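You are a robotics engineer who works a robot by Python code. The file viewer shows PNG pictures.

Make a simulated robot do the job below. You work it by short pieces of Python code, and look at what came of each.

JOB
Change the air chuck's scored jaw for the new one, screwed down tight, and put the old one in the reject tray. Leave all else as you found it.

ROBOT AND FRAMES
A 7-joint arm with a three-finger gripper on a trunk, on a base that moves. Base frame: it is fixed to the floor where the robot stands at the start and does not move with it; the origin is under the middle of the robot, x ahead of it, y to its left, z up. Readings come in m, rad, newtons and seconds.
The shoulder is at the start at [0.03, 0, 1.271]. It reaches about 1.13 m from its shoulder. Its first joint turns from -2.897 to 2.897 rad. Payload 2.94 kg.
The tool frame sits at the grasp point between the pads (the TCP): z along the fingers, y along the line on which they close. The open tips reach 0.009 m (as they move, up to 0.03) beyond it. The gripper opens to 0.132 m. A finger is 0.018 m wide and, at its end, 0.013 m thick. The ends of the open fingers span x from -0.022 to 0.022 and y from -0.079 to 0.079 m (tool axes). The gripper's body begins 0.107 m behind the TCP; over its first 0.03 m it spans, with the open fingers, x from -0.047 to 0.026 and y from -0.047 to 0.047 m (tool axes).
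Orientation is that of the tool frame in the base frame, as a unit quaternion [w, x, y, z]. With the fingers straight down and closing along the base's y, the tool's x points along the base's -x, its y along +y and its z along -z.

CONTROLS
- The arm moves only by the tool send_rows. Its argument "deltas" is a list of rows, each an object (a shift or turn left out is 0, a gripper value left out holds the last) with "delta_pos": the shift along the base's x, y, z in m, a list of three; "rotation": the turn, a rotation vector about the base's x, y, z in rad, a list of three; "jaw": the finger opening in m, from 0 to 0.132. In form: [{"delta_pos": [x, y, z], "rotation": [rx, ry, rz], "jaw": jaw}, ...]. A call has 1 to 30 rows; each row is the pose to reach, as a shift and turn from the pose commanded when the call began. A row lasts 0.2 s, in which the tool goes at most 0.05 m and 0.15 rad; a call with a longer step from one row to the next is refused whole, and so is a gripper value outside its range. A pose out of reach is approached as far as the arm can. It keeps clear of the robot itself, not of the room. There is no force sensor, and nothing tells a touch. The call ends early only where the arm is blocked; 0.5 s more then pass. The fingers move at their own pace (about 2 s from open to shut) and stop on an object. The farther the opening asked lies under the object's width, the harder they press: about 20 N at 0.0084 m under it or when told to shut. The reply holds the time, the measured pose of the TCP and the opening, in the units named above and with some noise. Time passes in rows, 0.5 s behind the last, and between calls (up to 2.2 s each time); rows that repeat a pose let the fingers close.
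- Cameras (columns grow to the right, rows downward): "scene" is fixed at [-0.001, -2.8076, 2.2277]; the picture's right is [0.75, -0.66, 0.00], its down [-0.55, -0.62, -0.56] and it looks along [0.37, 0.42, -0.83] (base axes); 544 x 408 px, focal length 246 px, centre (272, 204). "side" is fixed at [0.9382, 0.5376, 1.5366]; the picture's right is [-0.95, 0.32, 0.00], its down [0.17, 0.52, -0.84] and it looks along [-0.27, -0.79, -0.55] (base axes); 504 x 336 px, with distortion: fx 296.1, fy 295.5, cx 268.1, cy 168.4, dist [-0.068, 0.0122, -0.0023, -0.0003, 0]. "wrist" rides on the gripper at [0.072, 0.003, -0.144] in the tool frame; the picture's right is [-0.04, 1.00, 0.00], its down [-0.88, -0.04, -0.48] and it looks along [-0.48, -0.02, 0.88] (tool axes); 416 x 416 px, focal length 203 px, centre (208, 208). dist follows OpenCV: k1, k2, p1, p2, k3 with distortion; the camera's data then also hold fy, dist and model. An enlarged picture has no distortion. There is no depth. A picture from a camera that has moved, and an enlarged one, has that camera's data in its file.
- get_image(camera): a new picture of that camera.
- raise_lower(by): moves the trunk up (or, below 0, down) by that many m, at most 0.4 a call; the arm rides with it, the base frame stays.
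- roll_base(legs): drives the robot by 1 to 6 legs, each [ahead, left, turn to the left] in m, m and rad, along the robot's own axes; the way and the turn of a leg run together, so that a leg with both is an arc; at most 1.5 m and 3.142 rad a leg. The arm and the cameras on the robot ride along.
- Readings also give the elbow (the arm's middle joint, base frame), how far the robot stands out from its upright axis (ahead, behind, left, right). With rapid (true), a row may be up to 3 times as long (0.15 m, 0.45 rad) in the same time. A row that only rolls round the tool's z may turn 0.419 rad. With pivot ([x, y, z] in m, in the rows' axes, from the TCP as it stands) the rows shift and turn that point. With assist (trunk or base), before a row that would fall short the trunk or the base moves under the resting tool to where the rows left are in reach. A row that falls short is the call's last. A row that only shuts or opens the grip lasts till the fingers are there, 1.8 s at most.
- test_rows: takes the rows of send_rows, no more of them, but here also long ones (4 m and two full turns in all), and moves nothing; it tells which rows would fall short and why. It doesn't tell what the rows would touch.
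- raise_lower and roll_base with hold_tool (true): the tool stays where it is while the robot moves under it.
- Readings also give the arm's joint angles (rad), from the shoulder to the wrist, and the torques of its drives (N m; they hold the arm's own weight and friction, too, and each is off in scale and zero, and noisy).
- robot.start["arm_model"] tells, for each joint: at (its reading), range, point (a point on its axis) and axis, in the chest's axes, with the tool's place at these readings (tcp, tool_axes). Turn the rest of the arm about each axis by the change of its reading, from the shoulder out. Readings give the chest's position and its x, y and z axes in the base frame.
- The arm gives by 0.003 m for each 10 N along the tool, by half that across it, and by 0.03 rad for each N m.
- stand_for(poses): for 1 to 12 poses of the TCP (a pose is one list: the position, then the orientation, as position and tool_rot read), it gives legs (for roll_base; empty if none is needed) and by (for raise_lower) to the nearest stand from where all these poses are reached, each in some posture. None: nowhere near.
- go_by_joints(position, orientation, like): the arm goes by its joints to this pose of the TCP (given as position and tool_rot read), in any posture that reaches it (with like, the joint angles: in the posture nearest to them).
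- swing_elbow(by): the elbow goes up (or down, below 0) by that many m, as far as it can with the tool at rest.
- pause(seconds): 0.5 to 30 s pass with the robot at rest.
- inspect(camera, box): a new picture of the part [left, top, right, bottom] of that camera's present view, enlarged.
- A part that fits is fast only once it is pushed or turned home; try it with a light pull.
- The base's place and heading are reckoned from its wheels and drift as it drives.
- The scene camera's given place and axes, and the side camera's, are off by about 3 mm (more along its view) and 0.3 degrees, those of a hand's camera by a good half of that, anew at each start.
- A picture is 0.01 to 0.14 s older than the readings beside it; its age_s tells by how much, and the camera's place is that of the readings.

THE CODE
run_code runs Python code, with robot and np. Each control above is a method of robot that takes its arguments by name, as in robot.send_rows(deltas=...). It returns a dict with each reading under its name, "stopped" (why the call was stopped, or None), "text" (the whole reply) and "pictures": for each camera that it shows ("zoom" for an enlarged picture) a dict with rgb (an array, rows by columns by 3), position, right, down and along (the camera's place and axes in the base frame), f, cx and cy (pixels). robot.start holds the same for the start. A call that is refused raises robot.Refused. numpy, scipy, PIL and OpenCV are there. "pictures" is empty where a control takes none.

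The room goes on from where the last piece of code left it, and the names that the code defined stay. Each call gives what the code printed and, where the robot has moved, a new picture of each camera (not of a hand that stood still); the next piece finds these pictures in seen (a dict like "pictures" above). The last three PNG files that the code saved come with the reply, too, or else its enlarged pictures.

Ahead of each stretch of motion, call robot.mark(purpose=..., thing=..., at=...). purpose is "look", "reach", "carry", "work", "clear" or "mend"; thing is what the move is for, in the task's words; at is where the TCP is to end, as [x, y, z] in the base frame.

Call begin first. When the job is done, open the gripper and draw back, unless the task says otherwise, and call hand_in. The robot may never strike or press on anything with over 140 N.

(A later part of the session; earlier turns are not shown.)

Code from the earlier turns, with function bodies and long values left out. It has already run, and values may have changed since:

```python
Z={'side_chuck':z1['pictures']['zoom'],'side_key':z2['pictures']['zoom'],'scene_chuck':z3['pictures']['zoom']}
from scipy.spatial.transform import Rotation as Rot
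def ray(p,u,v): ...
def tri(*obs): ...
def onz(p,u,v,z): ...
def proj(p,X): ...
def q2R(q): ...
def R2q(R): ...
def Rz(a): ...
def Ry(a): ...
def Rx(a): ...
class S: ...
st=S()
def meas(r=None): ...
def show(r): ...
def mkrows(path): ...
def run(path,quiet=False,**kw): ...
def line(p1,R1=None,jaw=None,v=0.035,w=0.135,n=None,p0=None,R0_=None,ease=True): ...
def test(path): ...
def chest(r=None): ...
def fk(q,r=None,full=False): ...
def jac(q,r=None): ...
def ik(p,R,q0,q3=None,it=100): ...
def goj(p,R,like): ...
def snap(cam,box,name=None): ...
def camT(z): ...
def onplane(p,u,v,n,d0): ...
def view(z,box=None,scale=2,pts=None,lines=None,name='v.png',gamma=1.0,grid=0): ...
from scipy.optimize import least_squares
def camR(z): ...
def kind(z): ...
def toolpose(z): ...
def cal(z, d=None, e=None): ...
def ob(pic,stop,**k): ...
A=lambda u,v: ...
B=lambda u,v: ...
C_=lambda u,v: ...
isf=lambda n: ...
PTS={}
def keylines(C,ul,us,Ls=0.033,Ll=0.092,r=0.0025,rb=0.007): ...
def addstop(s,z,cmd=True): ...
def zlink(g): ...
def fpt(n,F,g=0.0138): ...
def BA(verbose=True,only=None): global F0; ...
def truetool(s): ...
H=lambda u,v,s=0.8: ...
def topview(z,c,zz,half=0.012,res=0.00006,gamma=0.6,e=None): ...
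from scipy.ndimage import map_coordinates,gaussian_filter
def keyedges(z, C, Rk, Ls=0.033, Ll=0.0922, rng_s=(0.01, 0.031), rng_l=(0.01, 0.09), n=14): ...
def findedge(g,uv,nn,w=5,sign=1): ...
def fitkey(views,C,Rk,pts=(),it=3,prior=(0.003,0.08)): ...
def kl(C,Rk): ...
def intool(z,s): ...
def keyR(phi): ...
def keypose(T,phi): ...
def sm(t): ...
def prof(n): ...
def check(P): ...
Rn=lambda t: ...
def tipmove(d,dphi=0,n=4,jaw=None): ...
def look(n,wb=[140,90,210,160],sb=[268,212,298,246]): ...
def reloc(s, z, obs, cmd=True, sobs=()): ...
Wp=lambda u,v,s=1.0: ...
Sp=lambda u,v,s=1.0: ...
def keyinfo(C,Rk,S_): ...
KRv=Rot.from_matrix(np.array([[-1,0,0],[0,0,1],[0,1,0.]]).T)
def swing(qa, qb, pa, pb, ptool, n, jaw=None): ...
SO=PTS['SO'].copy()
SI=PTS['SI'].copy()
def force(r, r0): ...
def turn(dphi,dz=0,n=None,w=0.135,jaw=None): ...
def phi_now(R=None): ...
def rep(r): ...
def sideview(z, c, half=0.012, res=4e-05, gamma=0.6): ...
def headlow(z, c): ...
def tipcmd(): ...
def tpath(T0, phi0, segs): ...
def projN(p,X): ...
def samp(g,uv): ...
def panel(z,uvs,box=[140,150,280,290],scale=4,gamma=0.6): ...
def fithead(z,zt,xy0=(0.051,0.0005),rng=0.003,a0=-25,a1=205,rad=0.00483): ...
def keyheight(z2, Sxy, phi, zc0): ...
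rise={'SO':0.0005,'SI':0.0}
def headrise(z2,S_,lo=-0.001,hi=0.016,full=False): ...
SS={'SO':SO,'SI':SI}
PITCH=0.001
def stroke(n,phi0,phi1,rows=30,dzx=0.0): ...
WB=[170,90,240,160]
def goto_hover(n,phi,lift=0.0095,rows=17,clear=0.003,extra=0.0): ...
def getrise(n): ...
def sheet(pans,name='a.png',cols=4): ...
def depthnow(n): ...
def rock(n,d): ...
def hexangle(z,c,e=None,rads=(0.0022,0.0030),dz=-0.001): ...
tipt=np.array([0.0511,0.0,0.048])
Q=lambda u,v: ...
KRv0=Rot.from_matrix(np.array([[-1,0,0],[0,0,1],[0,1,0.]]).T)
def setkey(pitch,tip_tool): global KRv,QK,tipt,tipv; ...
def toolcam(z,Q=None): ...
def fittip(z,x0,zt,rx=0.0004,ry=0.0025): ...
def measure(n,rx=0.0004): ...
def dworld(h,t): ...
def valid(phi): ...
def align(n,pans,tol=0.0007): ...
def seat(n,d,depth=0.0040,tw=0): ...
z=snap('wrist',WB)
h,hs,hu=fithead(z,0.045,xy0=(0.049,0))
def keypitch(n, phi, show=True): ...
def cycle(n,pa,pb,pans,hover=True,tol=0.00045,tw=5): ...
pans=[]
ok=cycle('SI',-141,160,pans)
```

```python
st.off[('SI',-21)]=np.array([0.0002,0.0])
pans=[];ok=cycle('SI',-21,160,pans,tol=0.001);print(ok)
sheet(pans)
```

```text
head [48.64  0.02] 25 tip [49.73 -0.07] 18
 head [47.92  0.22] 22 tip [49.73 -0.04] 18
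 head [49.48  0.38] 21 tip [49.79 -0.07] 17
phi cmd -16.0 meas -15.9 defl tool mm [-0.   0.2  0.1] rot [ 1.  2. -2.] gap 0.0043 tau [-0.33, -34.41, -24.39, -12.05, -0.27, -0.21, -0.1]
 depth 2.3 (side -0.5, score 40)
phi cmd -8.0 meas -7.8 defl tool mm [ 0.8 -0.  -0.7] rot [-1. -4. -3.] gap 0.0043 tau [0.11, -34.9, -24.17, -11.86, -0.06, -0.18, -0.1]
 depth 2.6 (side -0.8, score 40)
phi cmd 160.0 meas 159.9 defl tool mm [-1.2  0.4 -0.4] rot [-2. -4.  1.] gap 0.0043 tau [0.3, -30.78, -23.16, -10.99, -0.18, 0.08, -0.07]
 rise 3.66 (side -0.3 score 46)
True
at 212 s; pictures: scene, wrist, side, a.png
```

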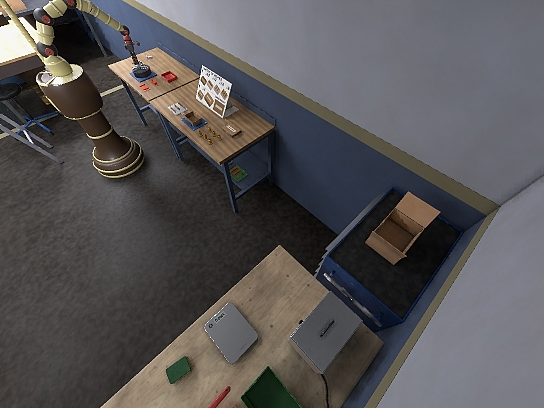

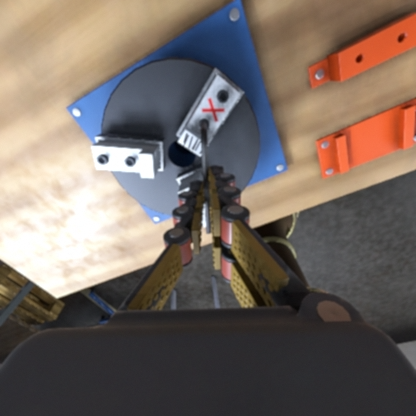

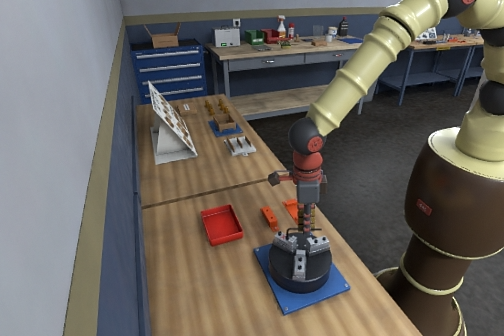

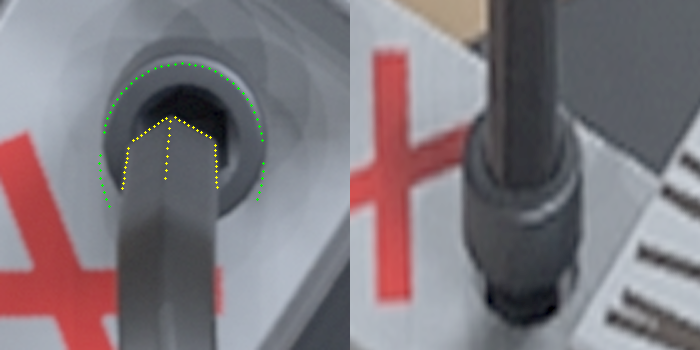

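```python
H2=PTS['h2'].copy();T0=tipcmd();T1=H2+[0,0,0.004];P=tpath(T0,160,[([0,0,0.016],0,3,0)]);Ta=T0+[0,0,0.016]
for t in prof(12):
    T=Ta+(T1-Ta)*sm(t*1.25);T[2]=Ta[2]+0.006*np.sin(np.pi*min(1,t*2))+(T1[2]-Ta[2])*sm((t-0.42)/0.58);R=keyR(160-15*sm(t*1.25))*KRv.inv();P.append((T-R.apply(tipt),R,None))
check(P)
for p,R,_ in P[3::2]:print(p+R.apply(tipt))
robot.mark(purpose='carry',thing='hex key (to stand in the drilled block)',at=list(map(float,P[-1][0]+[0,0,-0.02])))
r=run(P);st.phi=145
z,z2=look(20,wb=[170,90,240,160],sb=[250,190,300,240])
Z['s20c']=snap('side',[268,222,304,254]);print(headrise(Z['s20c'],SO),headrise(Z['s20c'],SI))
```

```text
rows 15 max step [0.0299 0.0472]
[0.6982 0.0011 0.9415]
[ 0.6959 -0.0261  0.946 ]
[ 0.691  -0.084   0.9437]
[ 0.686  -0.1417  0.9201]
[ 0.6837 -0.1688  0.8764]
[ 0.6837 -0.1688  0.8514]
t 215.5 stop None p [ 0.6425 -0.1418  0.8984] dp(mm) [-0.842  -1.258   0.6252] dR(mrad) [-2.2476 -0.5789 -0.9429] gap 0.0043
   q [0.239, 0.651, 0.602, 1.255, 0.035, 0.689, -2.8] tau [-0.21, -33.04, -22.51, -9.74, -0.12, -0.01, -0.1]
0.00428 0.0041199999999999995
at 215 s; pictures: scene, wrist, side, a.png
```

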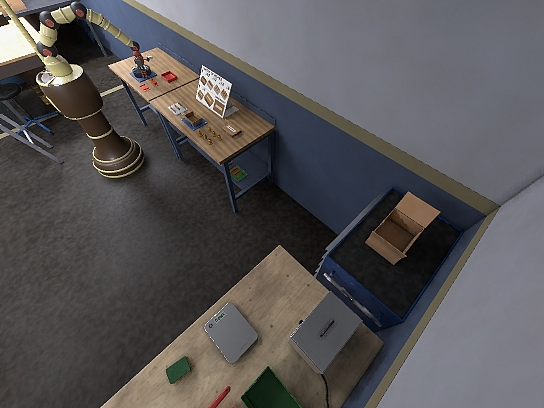

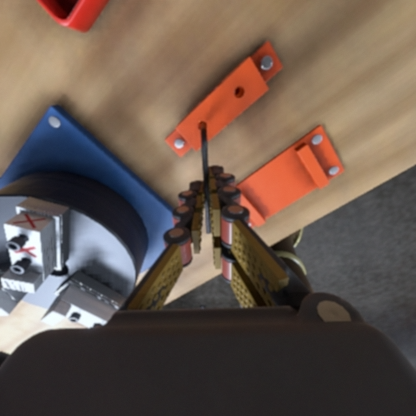

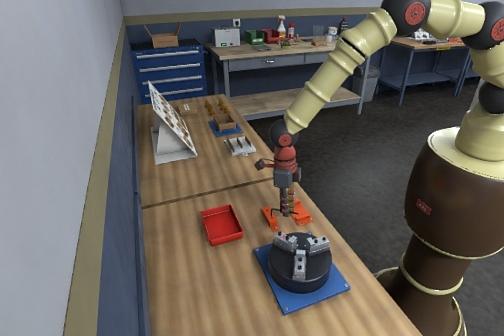

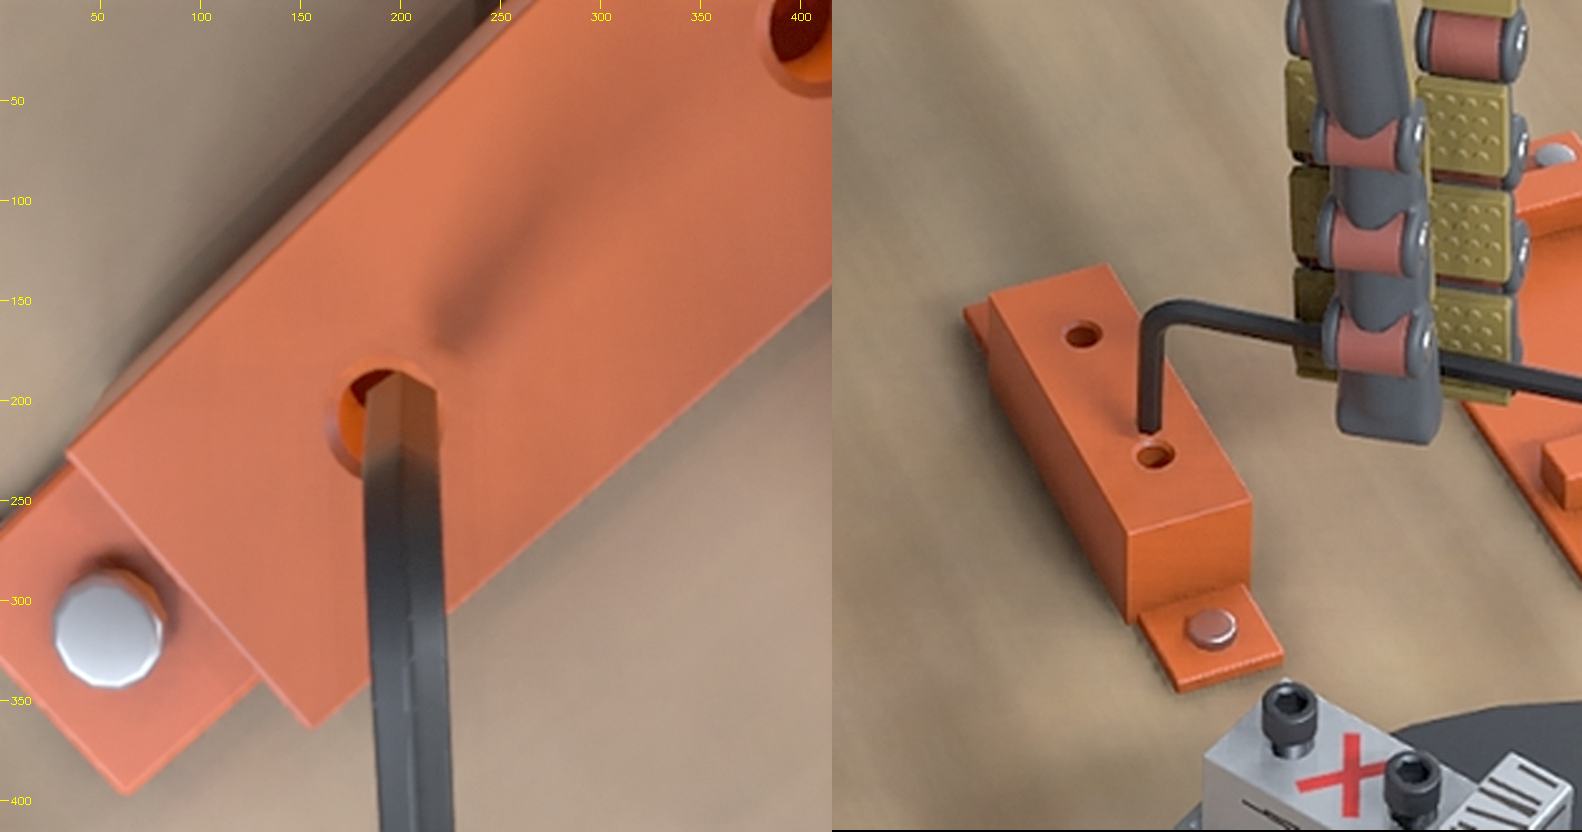

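```python
c=toolcam(z);hh=onplane(c,385/2,420/2,[0,0,1],tipv[2]+0.005);t,ts,tu=fittip(z,st.tipx,tipv[2]);print(hh*1000,t*1000,ts)
d=dworld(hh[:2],t);print(d*1000)
P=tpath(tipcmd(),145,[(d*0.9+[0,0,-0.0015],0,2,0),([0,0,-0.0165],0,6,1)])
r=run(P,quiet=True);rep(r)
z,z2=look(21,wb=[170,90,240,160],sb=[250,190,300,240])
```

```text
[48.478  -1.9758 52.3   ] [49.79 -0.47] 19.796633047863466
[-0.211  1.986 -0.   ]
phi cmd 145.0 meas 145.0 defl tool mm [0.  1.9 0.4] rot [-2.  2. -1.] gap 0.0043 tau [-0.59, -33.55, -21.99, -9.54, -0.14, -0.07, -0.08]
at 217 s; pictures: scene, wrist, side, a.png
```

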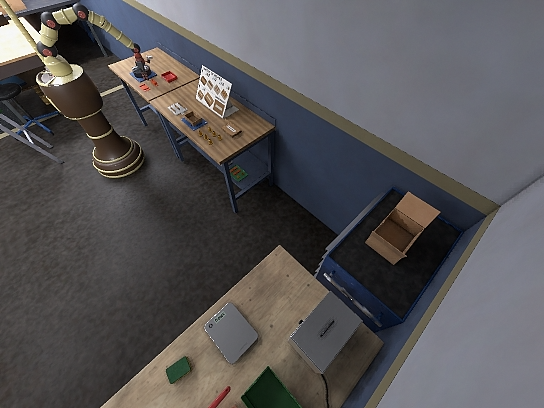

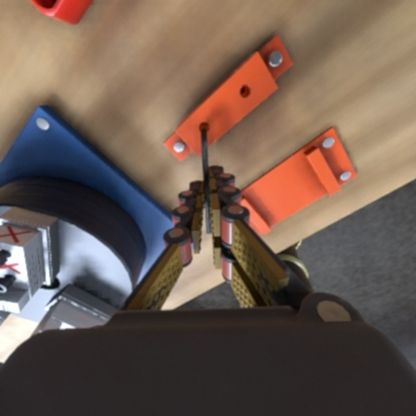

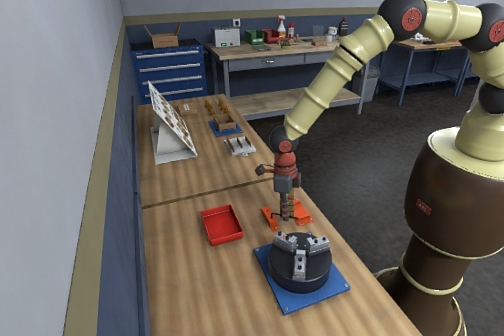

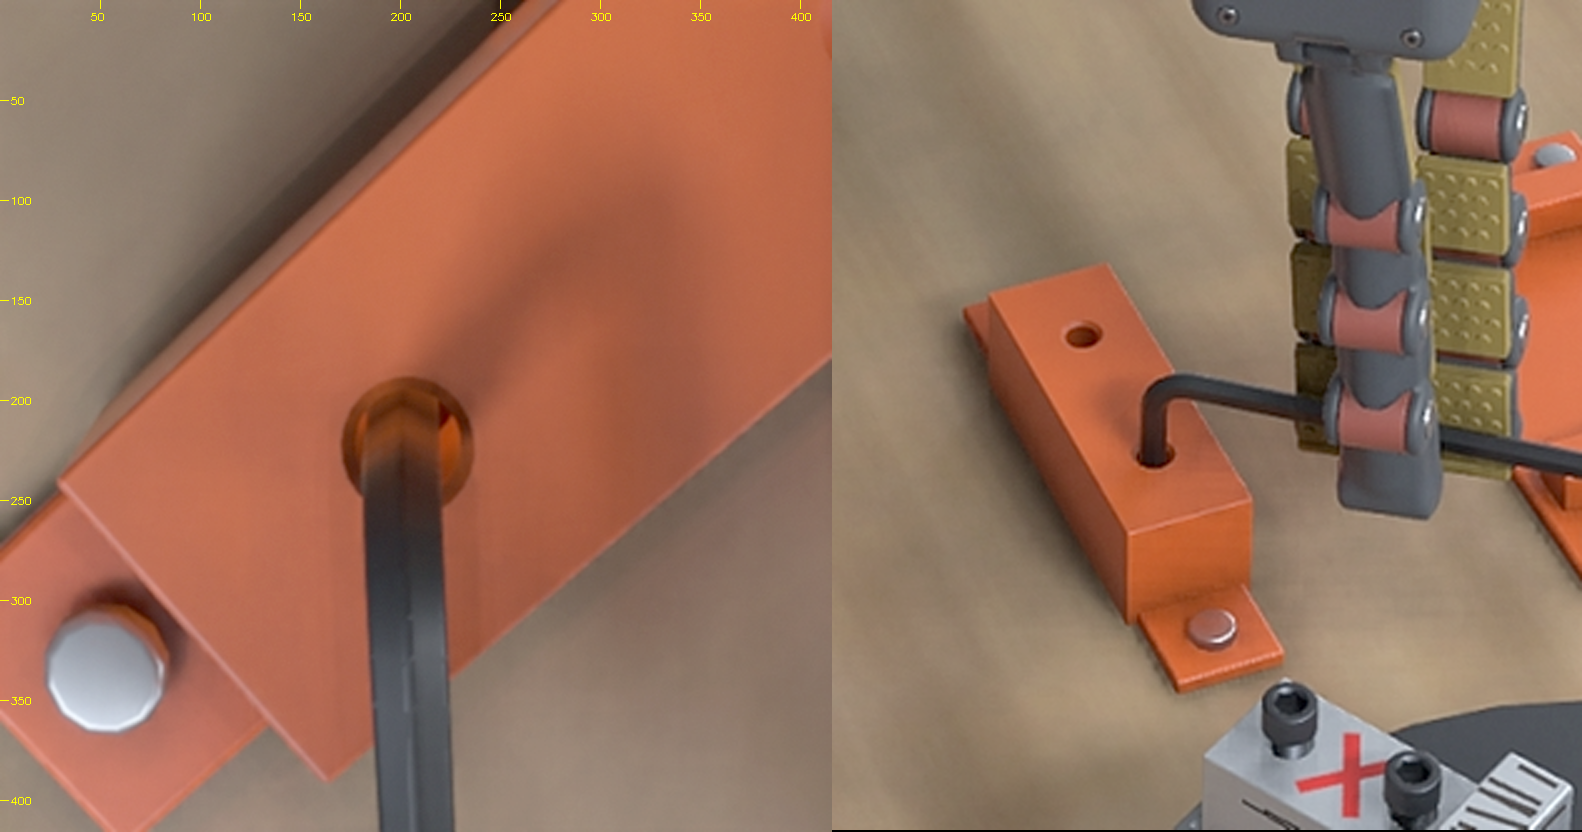

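```python
r=run(tpath(tipcmd(),145,[([0,0,-0.007],0,4,0)]),quiet=True);rep(r)
z2=snap('side',[250,190,300,240]);print(keyheight(z2,H2,145,tipcmd()[2]+0.034),tipcmd()[2]+0.033)
robot.mark(purpose='clear',thing='hex key',at=list(map(float,st.p+[0,0,0.04])))
r=run([(st.p,st.R,0.016)]*3,quiet=True);rep(r)
z,z2=look(22,wb=[150,100,270,220],sb=[255,195,305,240])
```

```text
phi cmd 145.0 meas 144.9 defl tool mm [-0.1 -0.1  0.3] rot [-1.  2.  1.] gap 0.0043 tau [-0.46, -33.17, -22.2, -9.6, -0.09, -0.04, -0.14]
(np.float64(0.8581748433679421), np.float64(5.000000000000794e-05), np.float64(39.2536840703501)) 0.8584748433679421
phi cmd 145.0 meas 144.9 defl tool mm [-0.2  0.5  0.1] rot [-1.  2.  1.] gap 0.0161 tau [-0.63, -33.09, -22.1, -9.59, -0.11, 0.05, -0.07]
at 220 s; pictures: scene, wrist, side, a.png
```

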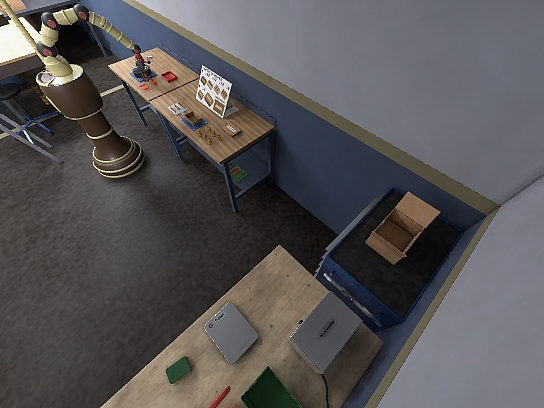

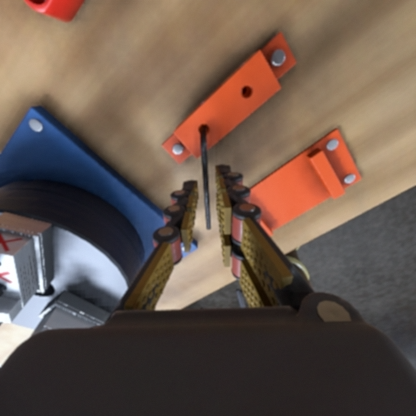

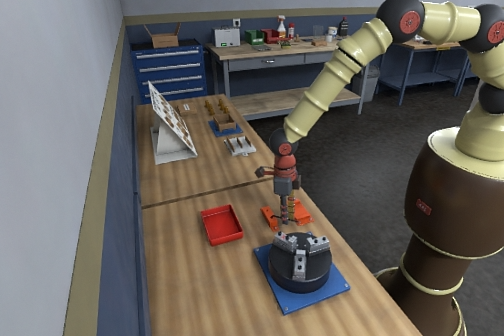

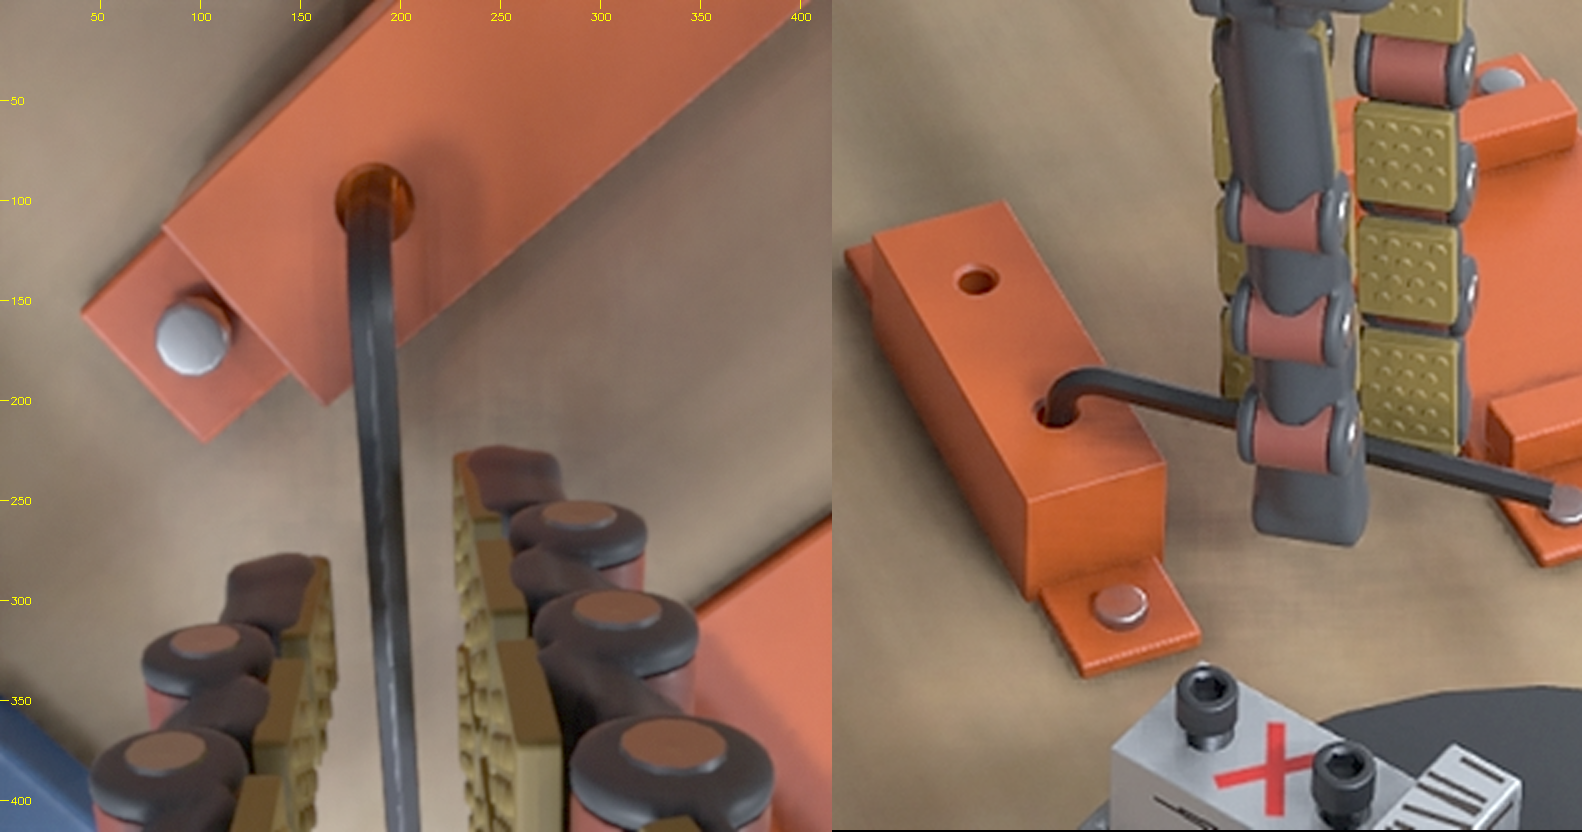

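```python
sn=cal(Z['scene_new'])
for n,(u,v),zz in[('hole in',(251,168),0.8445),('hole out',(289,160),0.8445),('tooth',(218,156),0.8565),('bot1',(232,211),0.8205),('bot2',(315,195),0.8205),('top2',(309,168),0.8445)]:print(n,onz(sn,u,v,zz))
I3=Rot.identity()
def Rv(phi): return keyR(phi)*KRv0.inv()
JAZ=np.degrees(np.arctan2(*(SI-SO)[[1,0]]));print(JAZ)
phg=JAZ-32-180
def fly(p1,phi0,phi1,ztop,n,jaw=None,up=0.3,down=0.3,R0_=None,lat=(0.1,0.9)):
    p0=st.p.copy();P=[];dR=(st.R*Rv(phi0).inv()).as_rotvec()
    for t in prof(n):
        s=sm((t-lat[0])/(lat[1]-lat[0]));p=p0+(np.array(p1)-p0)*s
        p[2]=p0[2]+(ztop-p0[2])*sm(t/up)+(p1[2]-ztop)*sm((t-1+down)/down)
        s2=np.clip((t-lat[0])/(lat[1]-lat[0]),0,1);s2=0.6*s2+0.4*sm(s2)
        R=Rot.from_rotvec(Rz((phi1-phi0)*s2).apply(dR)*(1-s2))*Rv(phi0+(phi1-phi0)*s2);P.append((p,R,jaw))
    return P
pg=SO+[0,0,0.004-0.007+0.0265]-Rv(phg).apply([0,0.001,0])
P=line(st.p+[0,0,0.03],n=2,ease=False);p_keep=st.p.copy();st.p=P[-1][0]
P+=fly(pg+[0,0,0.014],145,phg,0.985,22,jaw=0.018,up=0.35,down=0.25,lat=(0.05,0.92));st.p=p_keep
check(P)
for p,R,_ in P[::3]:print(p,round(phi_now(R)))
robot.mark(purpose='reach',thing="scored jaw's outer screw",at=list(map(float,pg)))
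r=run(P,rapid=True)
z,z2=look(23,wb=[165,150,255,240],sb=[262,210,312,255])
```

```text
hole in [0.872  0.3141 0.8445]
hole out [0.8974 0.307  0.8445]
tooth [0.8546 0.3181 0.8565]
bot1 [0.8496 0.3197 0.8205]
bot2 [0.9043 0.302  0.8205]
top2 [0.9029 0.2871 0.8445]
122.81992398531337
rows 24 max step [0.0183 0.2789]
[ 0.6432 -0.1388  0.8878] 145
[ 0.6432 -0.1387  0.9081] 144
[ 0.6487 -0.129   0.9537] 113
[ 0.662  -0.1058  0.985 ] 70
[ 0.679  -0.0761  0.985 ] 23
[ 0.6955 -0.0472  0.985 ] -24
[ 0.7076 -0.0262  0.9828] -64
[ 0.7113 -0.0197  0.9644] -89
t 225.0 stop None p [ 0.712  -0.0197  0.9619] dp(mm) [ 0.6915 -0.0013  0.3891] dR(mrad) [-2.8267 -0.0202 -1.5897] gap 0.0178
   q [0.028, 0.644, 0.511, 1.211, -0.005, 0.77, 1.534] tau [-0.02, -33.92, -23.29, -11.66, -0.01, -0.27, -0.11]
at 225 s; pictures: scene, wrist, side, a.png
```

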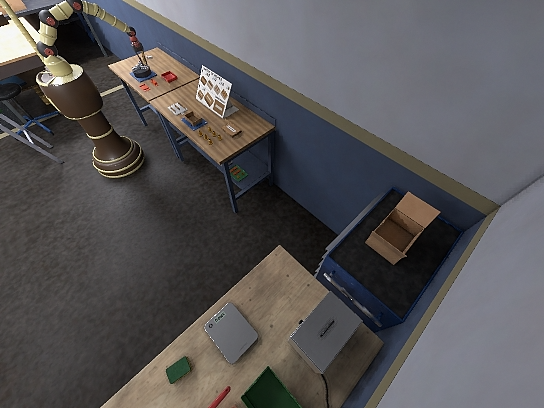

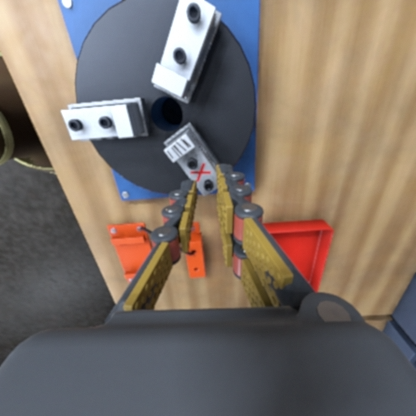

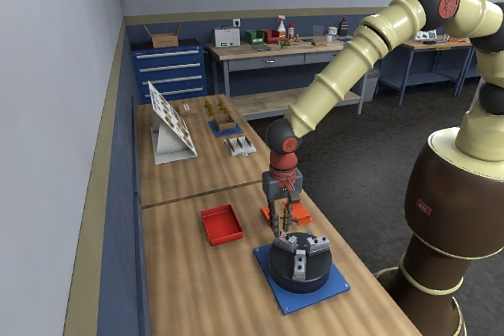

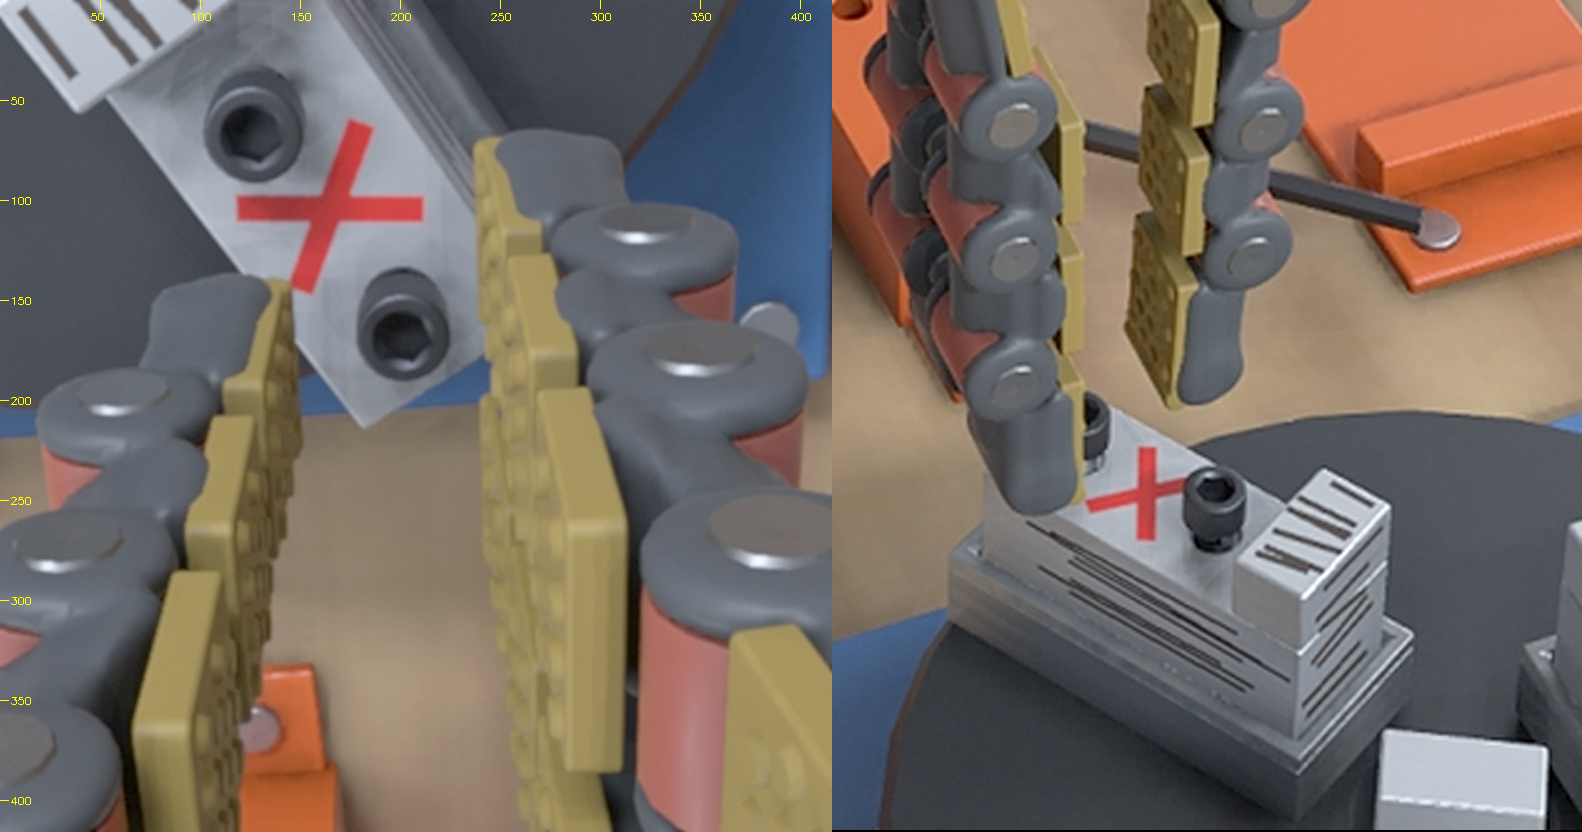

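```python
zt_=snap('side',[192,196,252,252],'side_tray');Z['w23_tray']=snap('wrist',[255,205,355,305]);Z['scene_tray']=snap('scene',[156,66,184,87])
JC=0.25*(PTS['jc']+PTS['jc2']+PTS['t1']+PTS['t4']);JC[2]=0.9183;print(JC)
uj=(SI-SO);uj[2]=0;uj/=np.linalg.norm(uj)
NJ=np.array([0.8785,0.312,0.8445]);naz=164.4
for tilt in(0,12,16,20):
    R=Rv(naz-180)*Ry(-tilt) 
    if R.apply([0,0,1])@np.array([1,0,0])<0:R=Rv(naz-180)*Ry(tilt)
    p=NJ+[0,0,-0.009]-R.apply([0,0,0.0278]);print(tilt,R.apply([0,0,1]),ik(p,R,[-0.3,1.0,0.3,0.6,0,0.8,0.5],0.15));r=test([(p+[0,0,0.1],R,None),(p,R,None)])
view(Z['side_tray'],scale=2,name='a.png',gamma=0.8);
```

```text
[ 0.7013 -0.003   0.9183]
0 [ 0.  0. -1.] (array([-0.3505,  1.5271,  0.15  ,  0.1701,  0.0015,  1.2872,  0.6223]), np.float64(0.05542339758842013))
would fall short: row 1, 2 (row 1: the arm is stretched; short by 0.052 m and 0.175 rad; no clear posture reaches the last pose from here; it does with the base 0.2 m ahead and 0.0 to the left; it does with the tool turned by [0.262, -0.454, 0.0] rad about the base axes; with assist the robot looks for a place from which the rows are in reach)
12 [ 0.2003 -0.0559 -0.9781] (array([-0.3927,  1.4769,  0.15  ,  0.3073, -0.1464,  1.0395,  0.7283]), np.float64(0.0023136907552459562))
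every row is in reach
16 [ 0.2655 -0.0741 -0.9613] (array([-0.4075,  1.4133,  0.15  ,  0.457 , -0.2197,  0.9097,  0.797 ]), np.float64(6.860575649974486e-07))
every row is in reach
20 [ 0.3294 -0.092  -0.9397] (array([-0.4226,  1.3492,  0.15  ,  0.6125, -0.3153,  0.7786,  0.8929]), np.float64(1.6944257565479753e-07))
every row is in reach
at 225 s; pictures: scene, wrist, side, a.png
```

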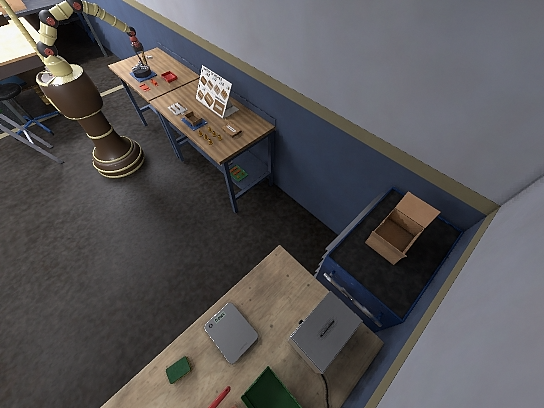

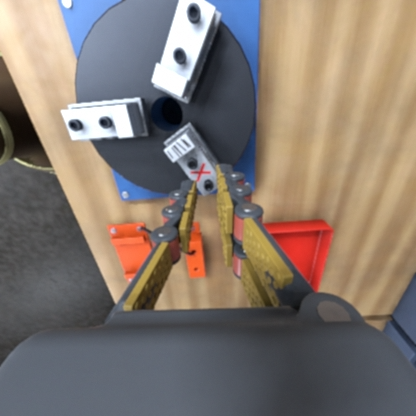

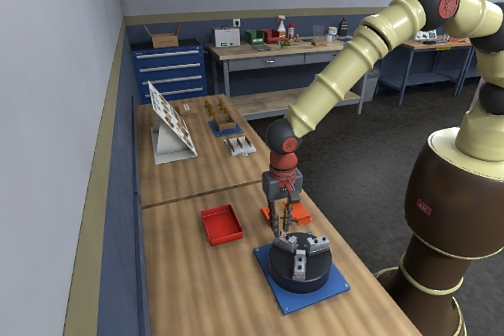

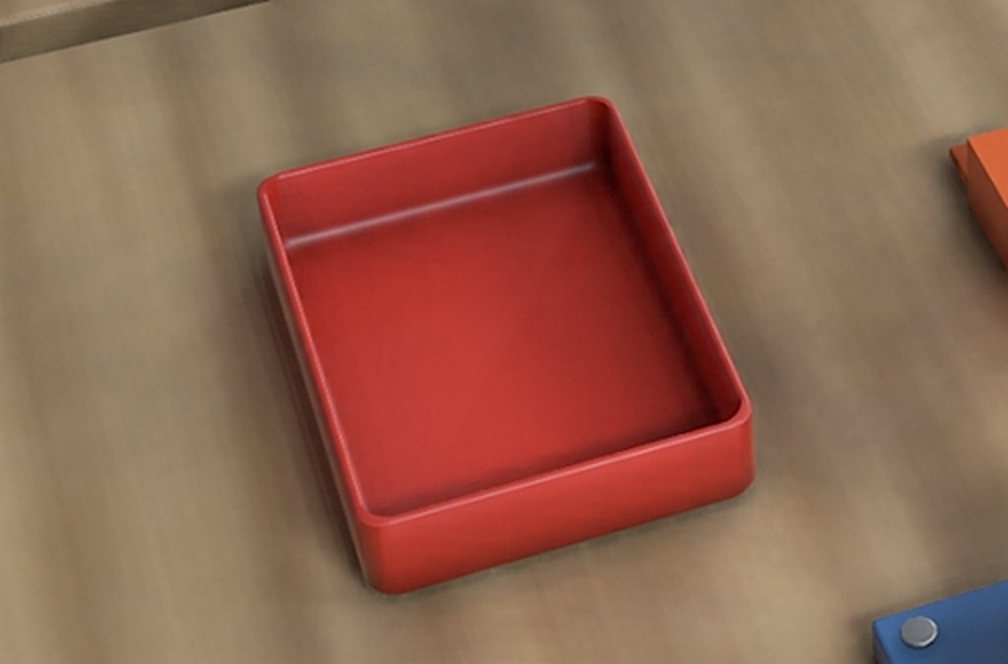

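```python
s=cal(Z['side_tray'])
print([onz(s,u/2,v/2,0.8205) for u,v in[(380,597),(755,490)]])
for zz in(0.850,0.855):print(zz,[onz(s,u/2,v/2,zz) for u,v in[(362,523),(755,412),(607,93),(255,181)]])
phj=JAZ-180;Pj=JC+0.001*uj;Pj[2]=0.9053+0.0278
robot.mark(purpose='reach',thing='scored jaw',at=list(map(float,Pj)))
P=line(Pj+[0,0,0.027],Rv(phj),jaw=0.038,n=6);P+=line(Pj,Rv(phj),jaw=0.038,n=5,p0=P[-1][0],R0_=Rv(phj))
check(P);r=run(P)
z,z2=look(24,wb=[145,125,275,255],sb=[258,210,314,262])
```

```text
[array([ 0.8987, -0.1293,  0.8205]), array([ 0.7932, -0.134 ,  0.8205])]
0.85 [array([ 0.9005, -0.1288,  0.85  ]), array([ 0.7918, -0.1342,  0.85  ]), array([ 0.7999, -0.2795,  0.85  ]), array([ 0.9078, -0.2739,  0.85  ])]
0.855 [array([ 0.9007, -0.124 ,  0.855 ]), array([ 0.7928, -0.1294,  0.855 ]), array([ 0.8009, -0.2736,  0.855 ]), array([ 0.908, -0.268,  0.855])]
rows 11 max step [0.0084 0.133 ]
t 227.6 stop None p [ 0.6997 -0.0015  0.9338] dp(mm) [-1.1077  0.652   0.7   ] dR(mrad) [-0.9569 -1.7558 -0.8724] gap 0.0381
   q [0.003, 0.656, 0.539, 1.227, -0.005, 0.712, 1.0] tau [-0.3, -33.52, -22.9, -10.74, -0.09, -0.19, -0.08]
at 228 s; pictures: scene, wrist, side, a.png
```

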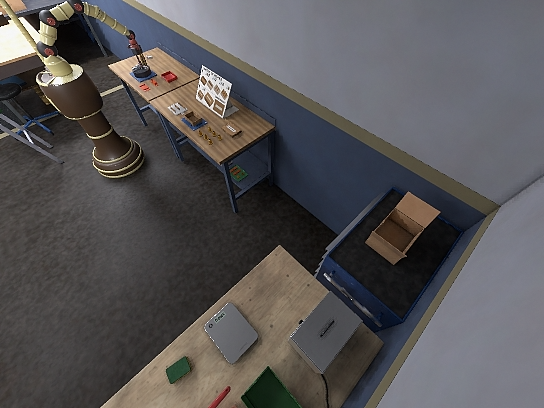

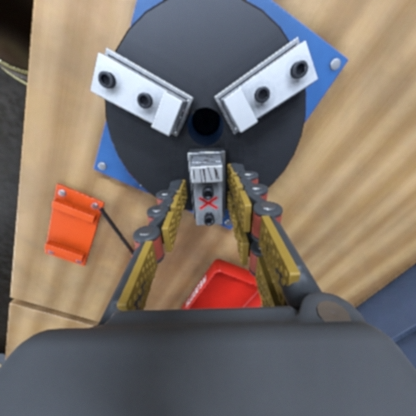

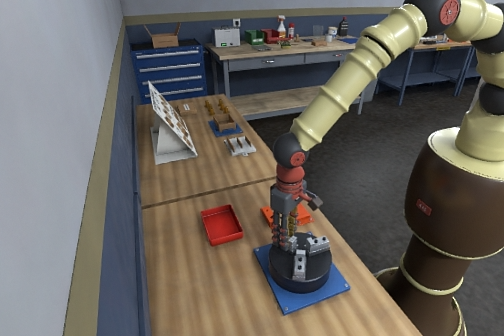

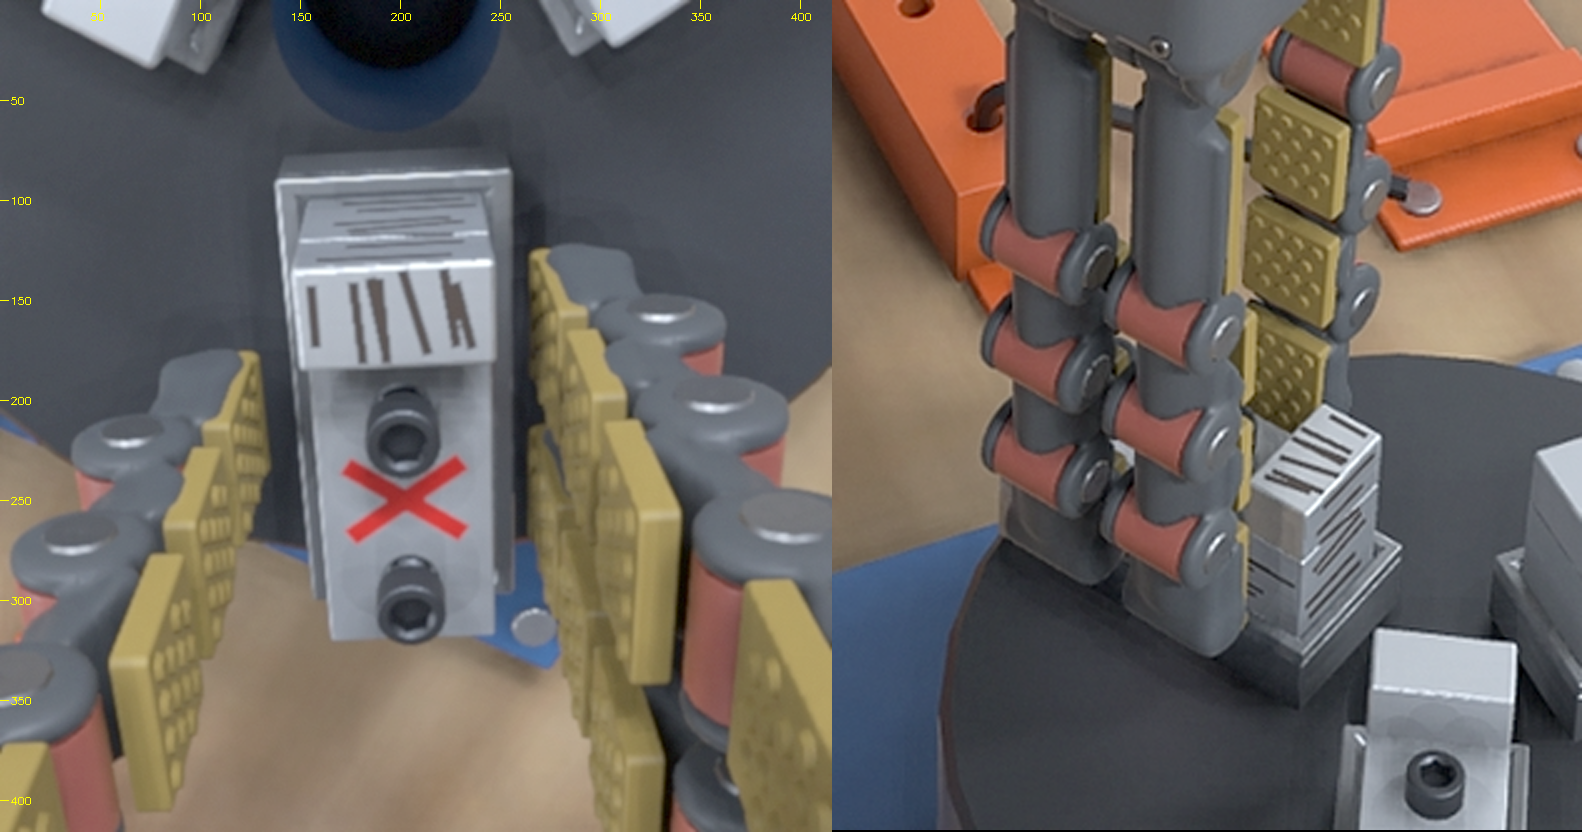

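```python
r=run([(st.p,st.R,0.0)]*4)
robot.mark(purpose='carry',thing='scored jaw',at=[0.838,-0.174,0.862])
r=run(line(st.p+[0,0,0.012],n=5))
z,z2=look(25,wb=[145,125,275,255],sb=[258,210,314,262])
```

```text
t 229.2 stop None p [ 0.7012 -0.0019  0.9337] dp(mm) [0.3923 0.252  0.6   ] dR(mrad) [-0.9569 -1.7558 -0.8724] gap 0.0241
   q [0.003, 0.66, 0.539, 1.225, -0.005, 0.712, 1.0] tau [-0.04, -33.27, -22.71, -10.42, -0.19, 0.09, -0.09]
t 230.6 stop None p [ 0.7009 -0.0022  0.9451] dp(mm) [ 0.0923 -0.048   0.    ] dR(mrad) [-2.7128 -0.7989 -0.8724] gap 0.0241
   q [0.003, 0.641, 0.534, 1.232, -0.005, 0.73, 1.0] tau [-0.59, -34.15, -23.83, -11.0, -0.09, -0.18, -0.04]
at 231 s; pictures: scene, wrist, side, a.png
```

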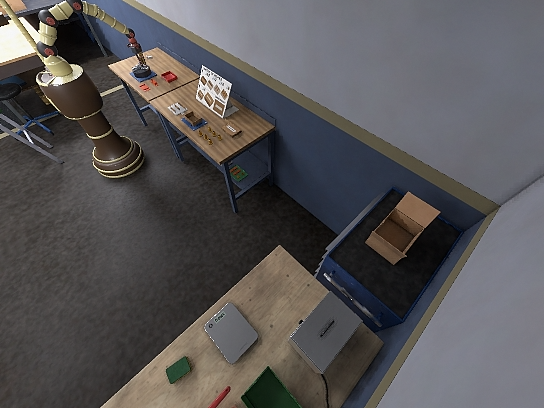

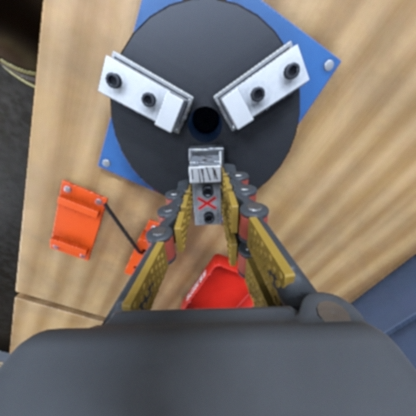

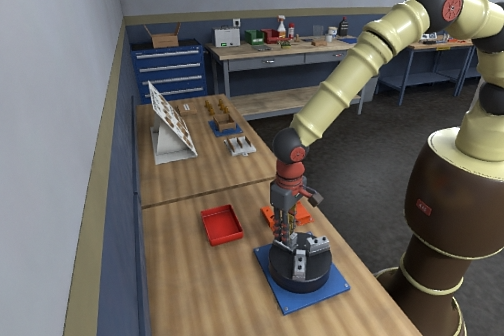

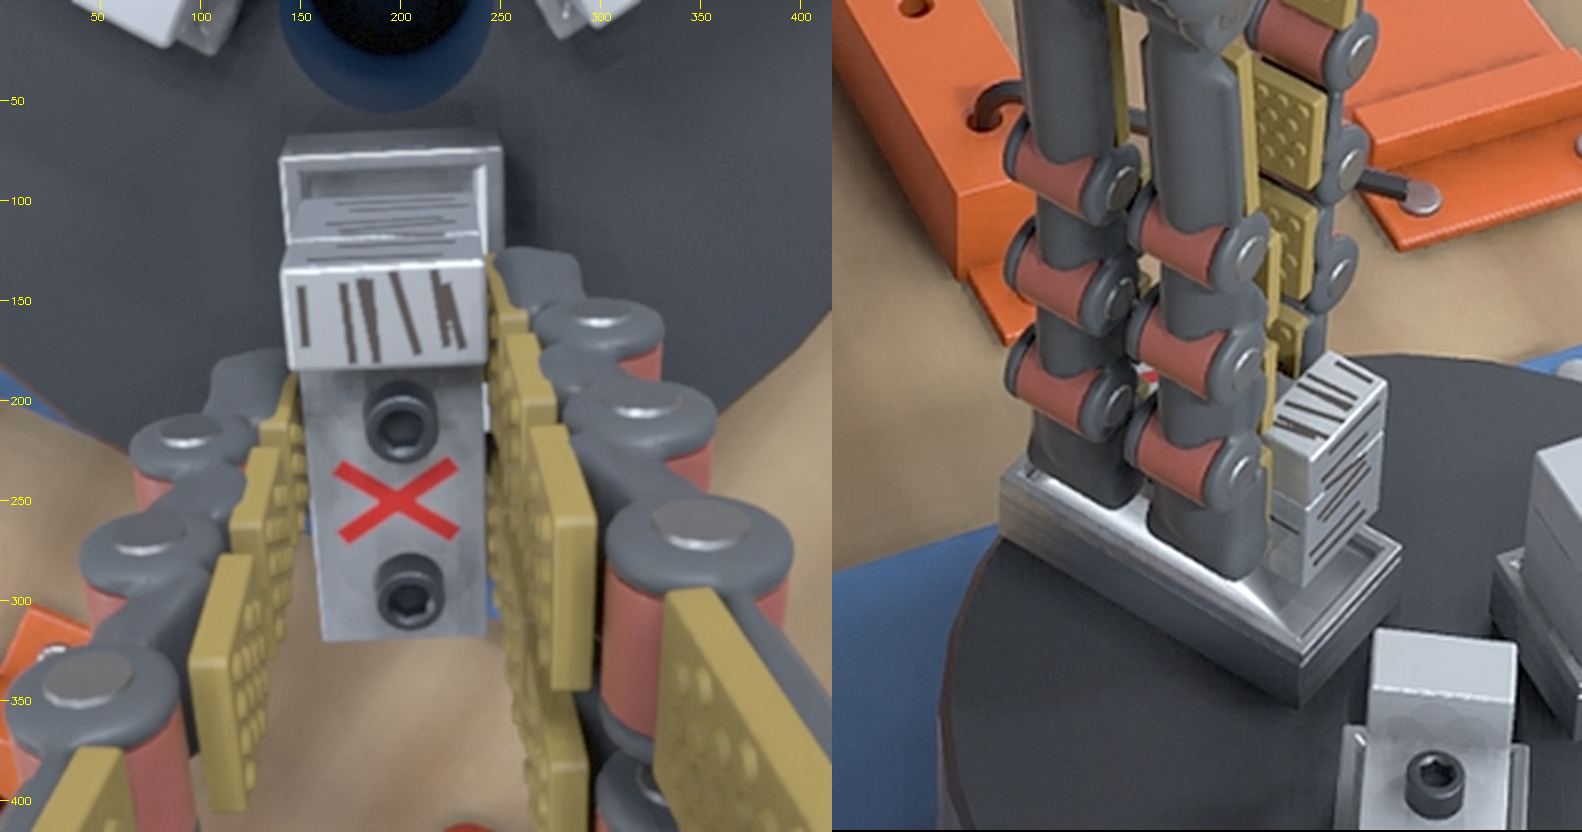

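```python
Pt=np.array([0.840,-0.178,0.868]);pht=92.5-180
P=fly(Pt,phj,pht,0.962,14,up=0.2,down=0.42,lat=(0.05,0.72));check(P)
for p,R,_ in P[::2]:print(p)
r=test(P+[(Pt-[0,0,0.012],P[-1][1],None)])
if 'every row' in r['text']:
    r=run(P)
    z,z2=look(26,wb=[125,100,295,270],sb=[195,190,255,252])
    Z['s26_pocket']=snap('side',[268,226,304,258])
    view(Z['s26_pocket'],scale=2,name='b.png',gamma=0.8)
```

```text
rows 14 max step [0.0409 0.0775]
[ 0.7008 -0.0022  0.946 ]
[ 0.713  -0.0176  0.9611]
[ 0.7553 -0.0709  0.962 ]
[ 0.8048 -0.1336  0.962 ]
[ 0.8372 -0.1745  0.9522]
[ 0.84   -0.178   0.9024]
[ 0.84   -0.178   0.8693]
every row is in reach
t 234.5 stop None p [ 0.84   -0.1776  0.8678] dp(mm) [ 0.   0.4 -0.2] dR(mrad) [1.3828 1.4445 4.448 ] gap 0.0241
   q [0.218, 1.288, 0.206, 0.586, 0.003, 1.056, 1.306] tau [-0.7, -42.1, -26.78, -14.17, -0.21, -0.06, -0.07]
at 235 s; pictures: scene, wrist, side, a.png, b.png
```

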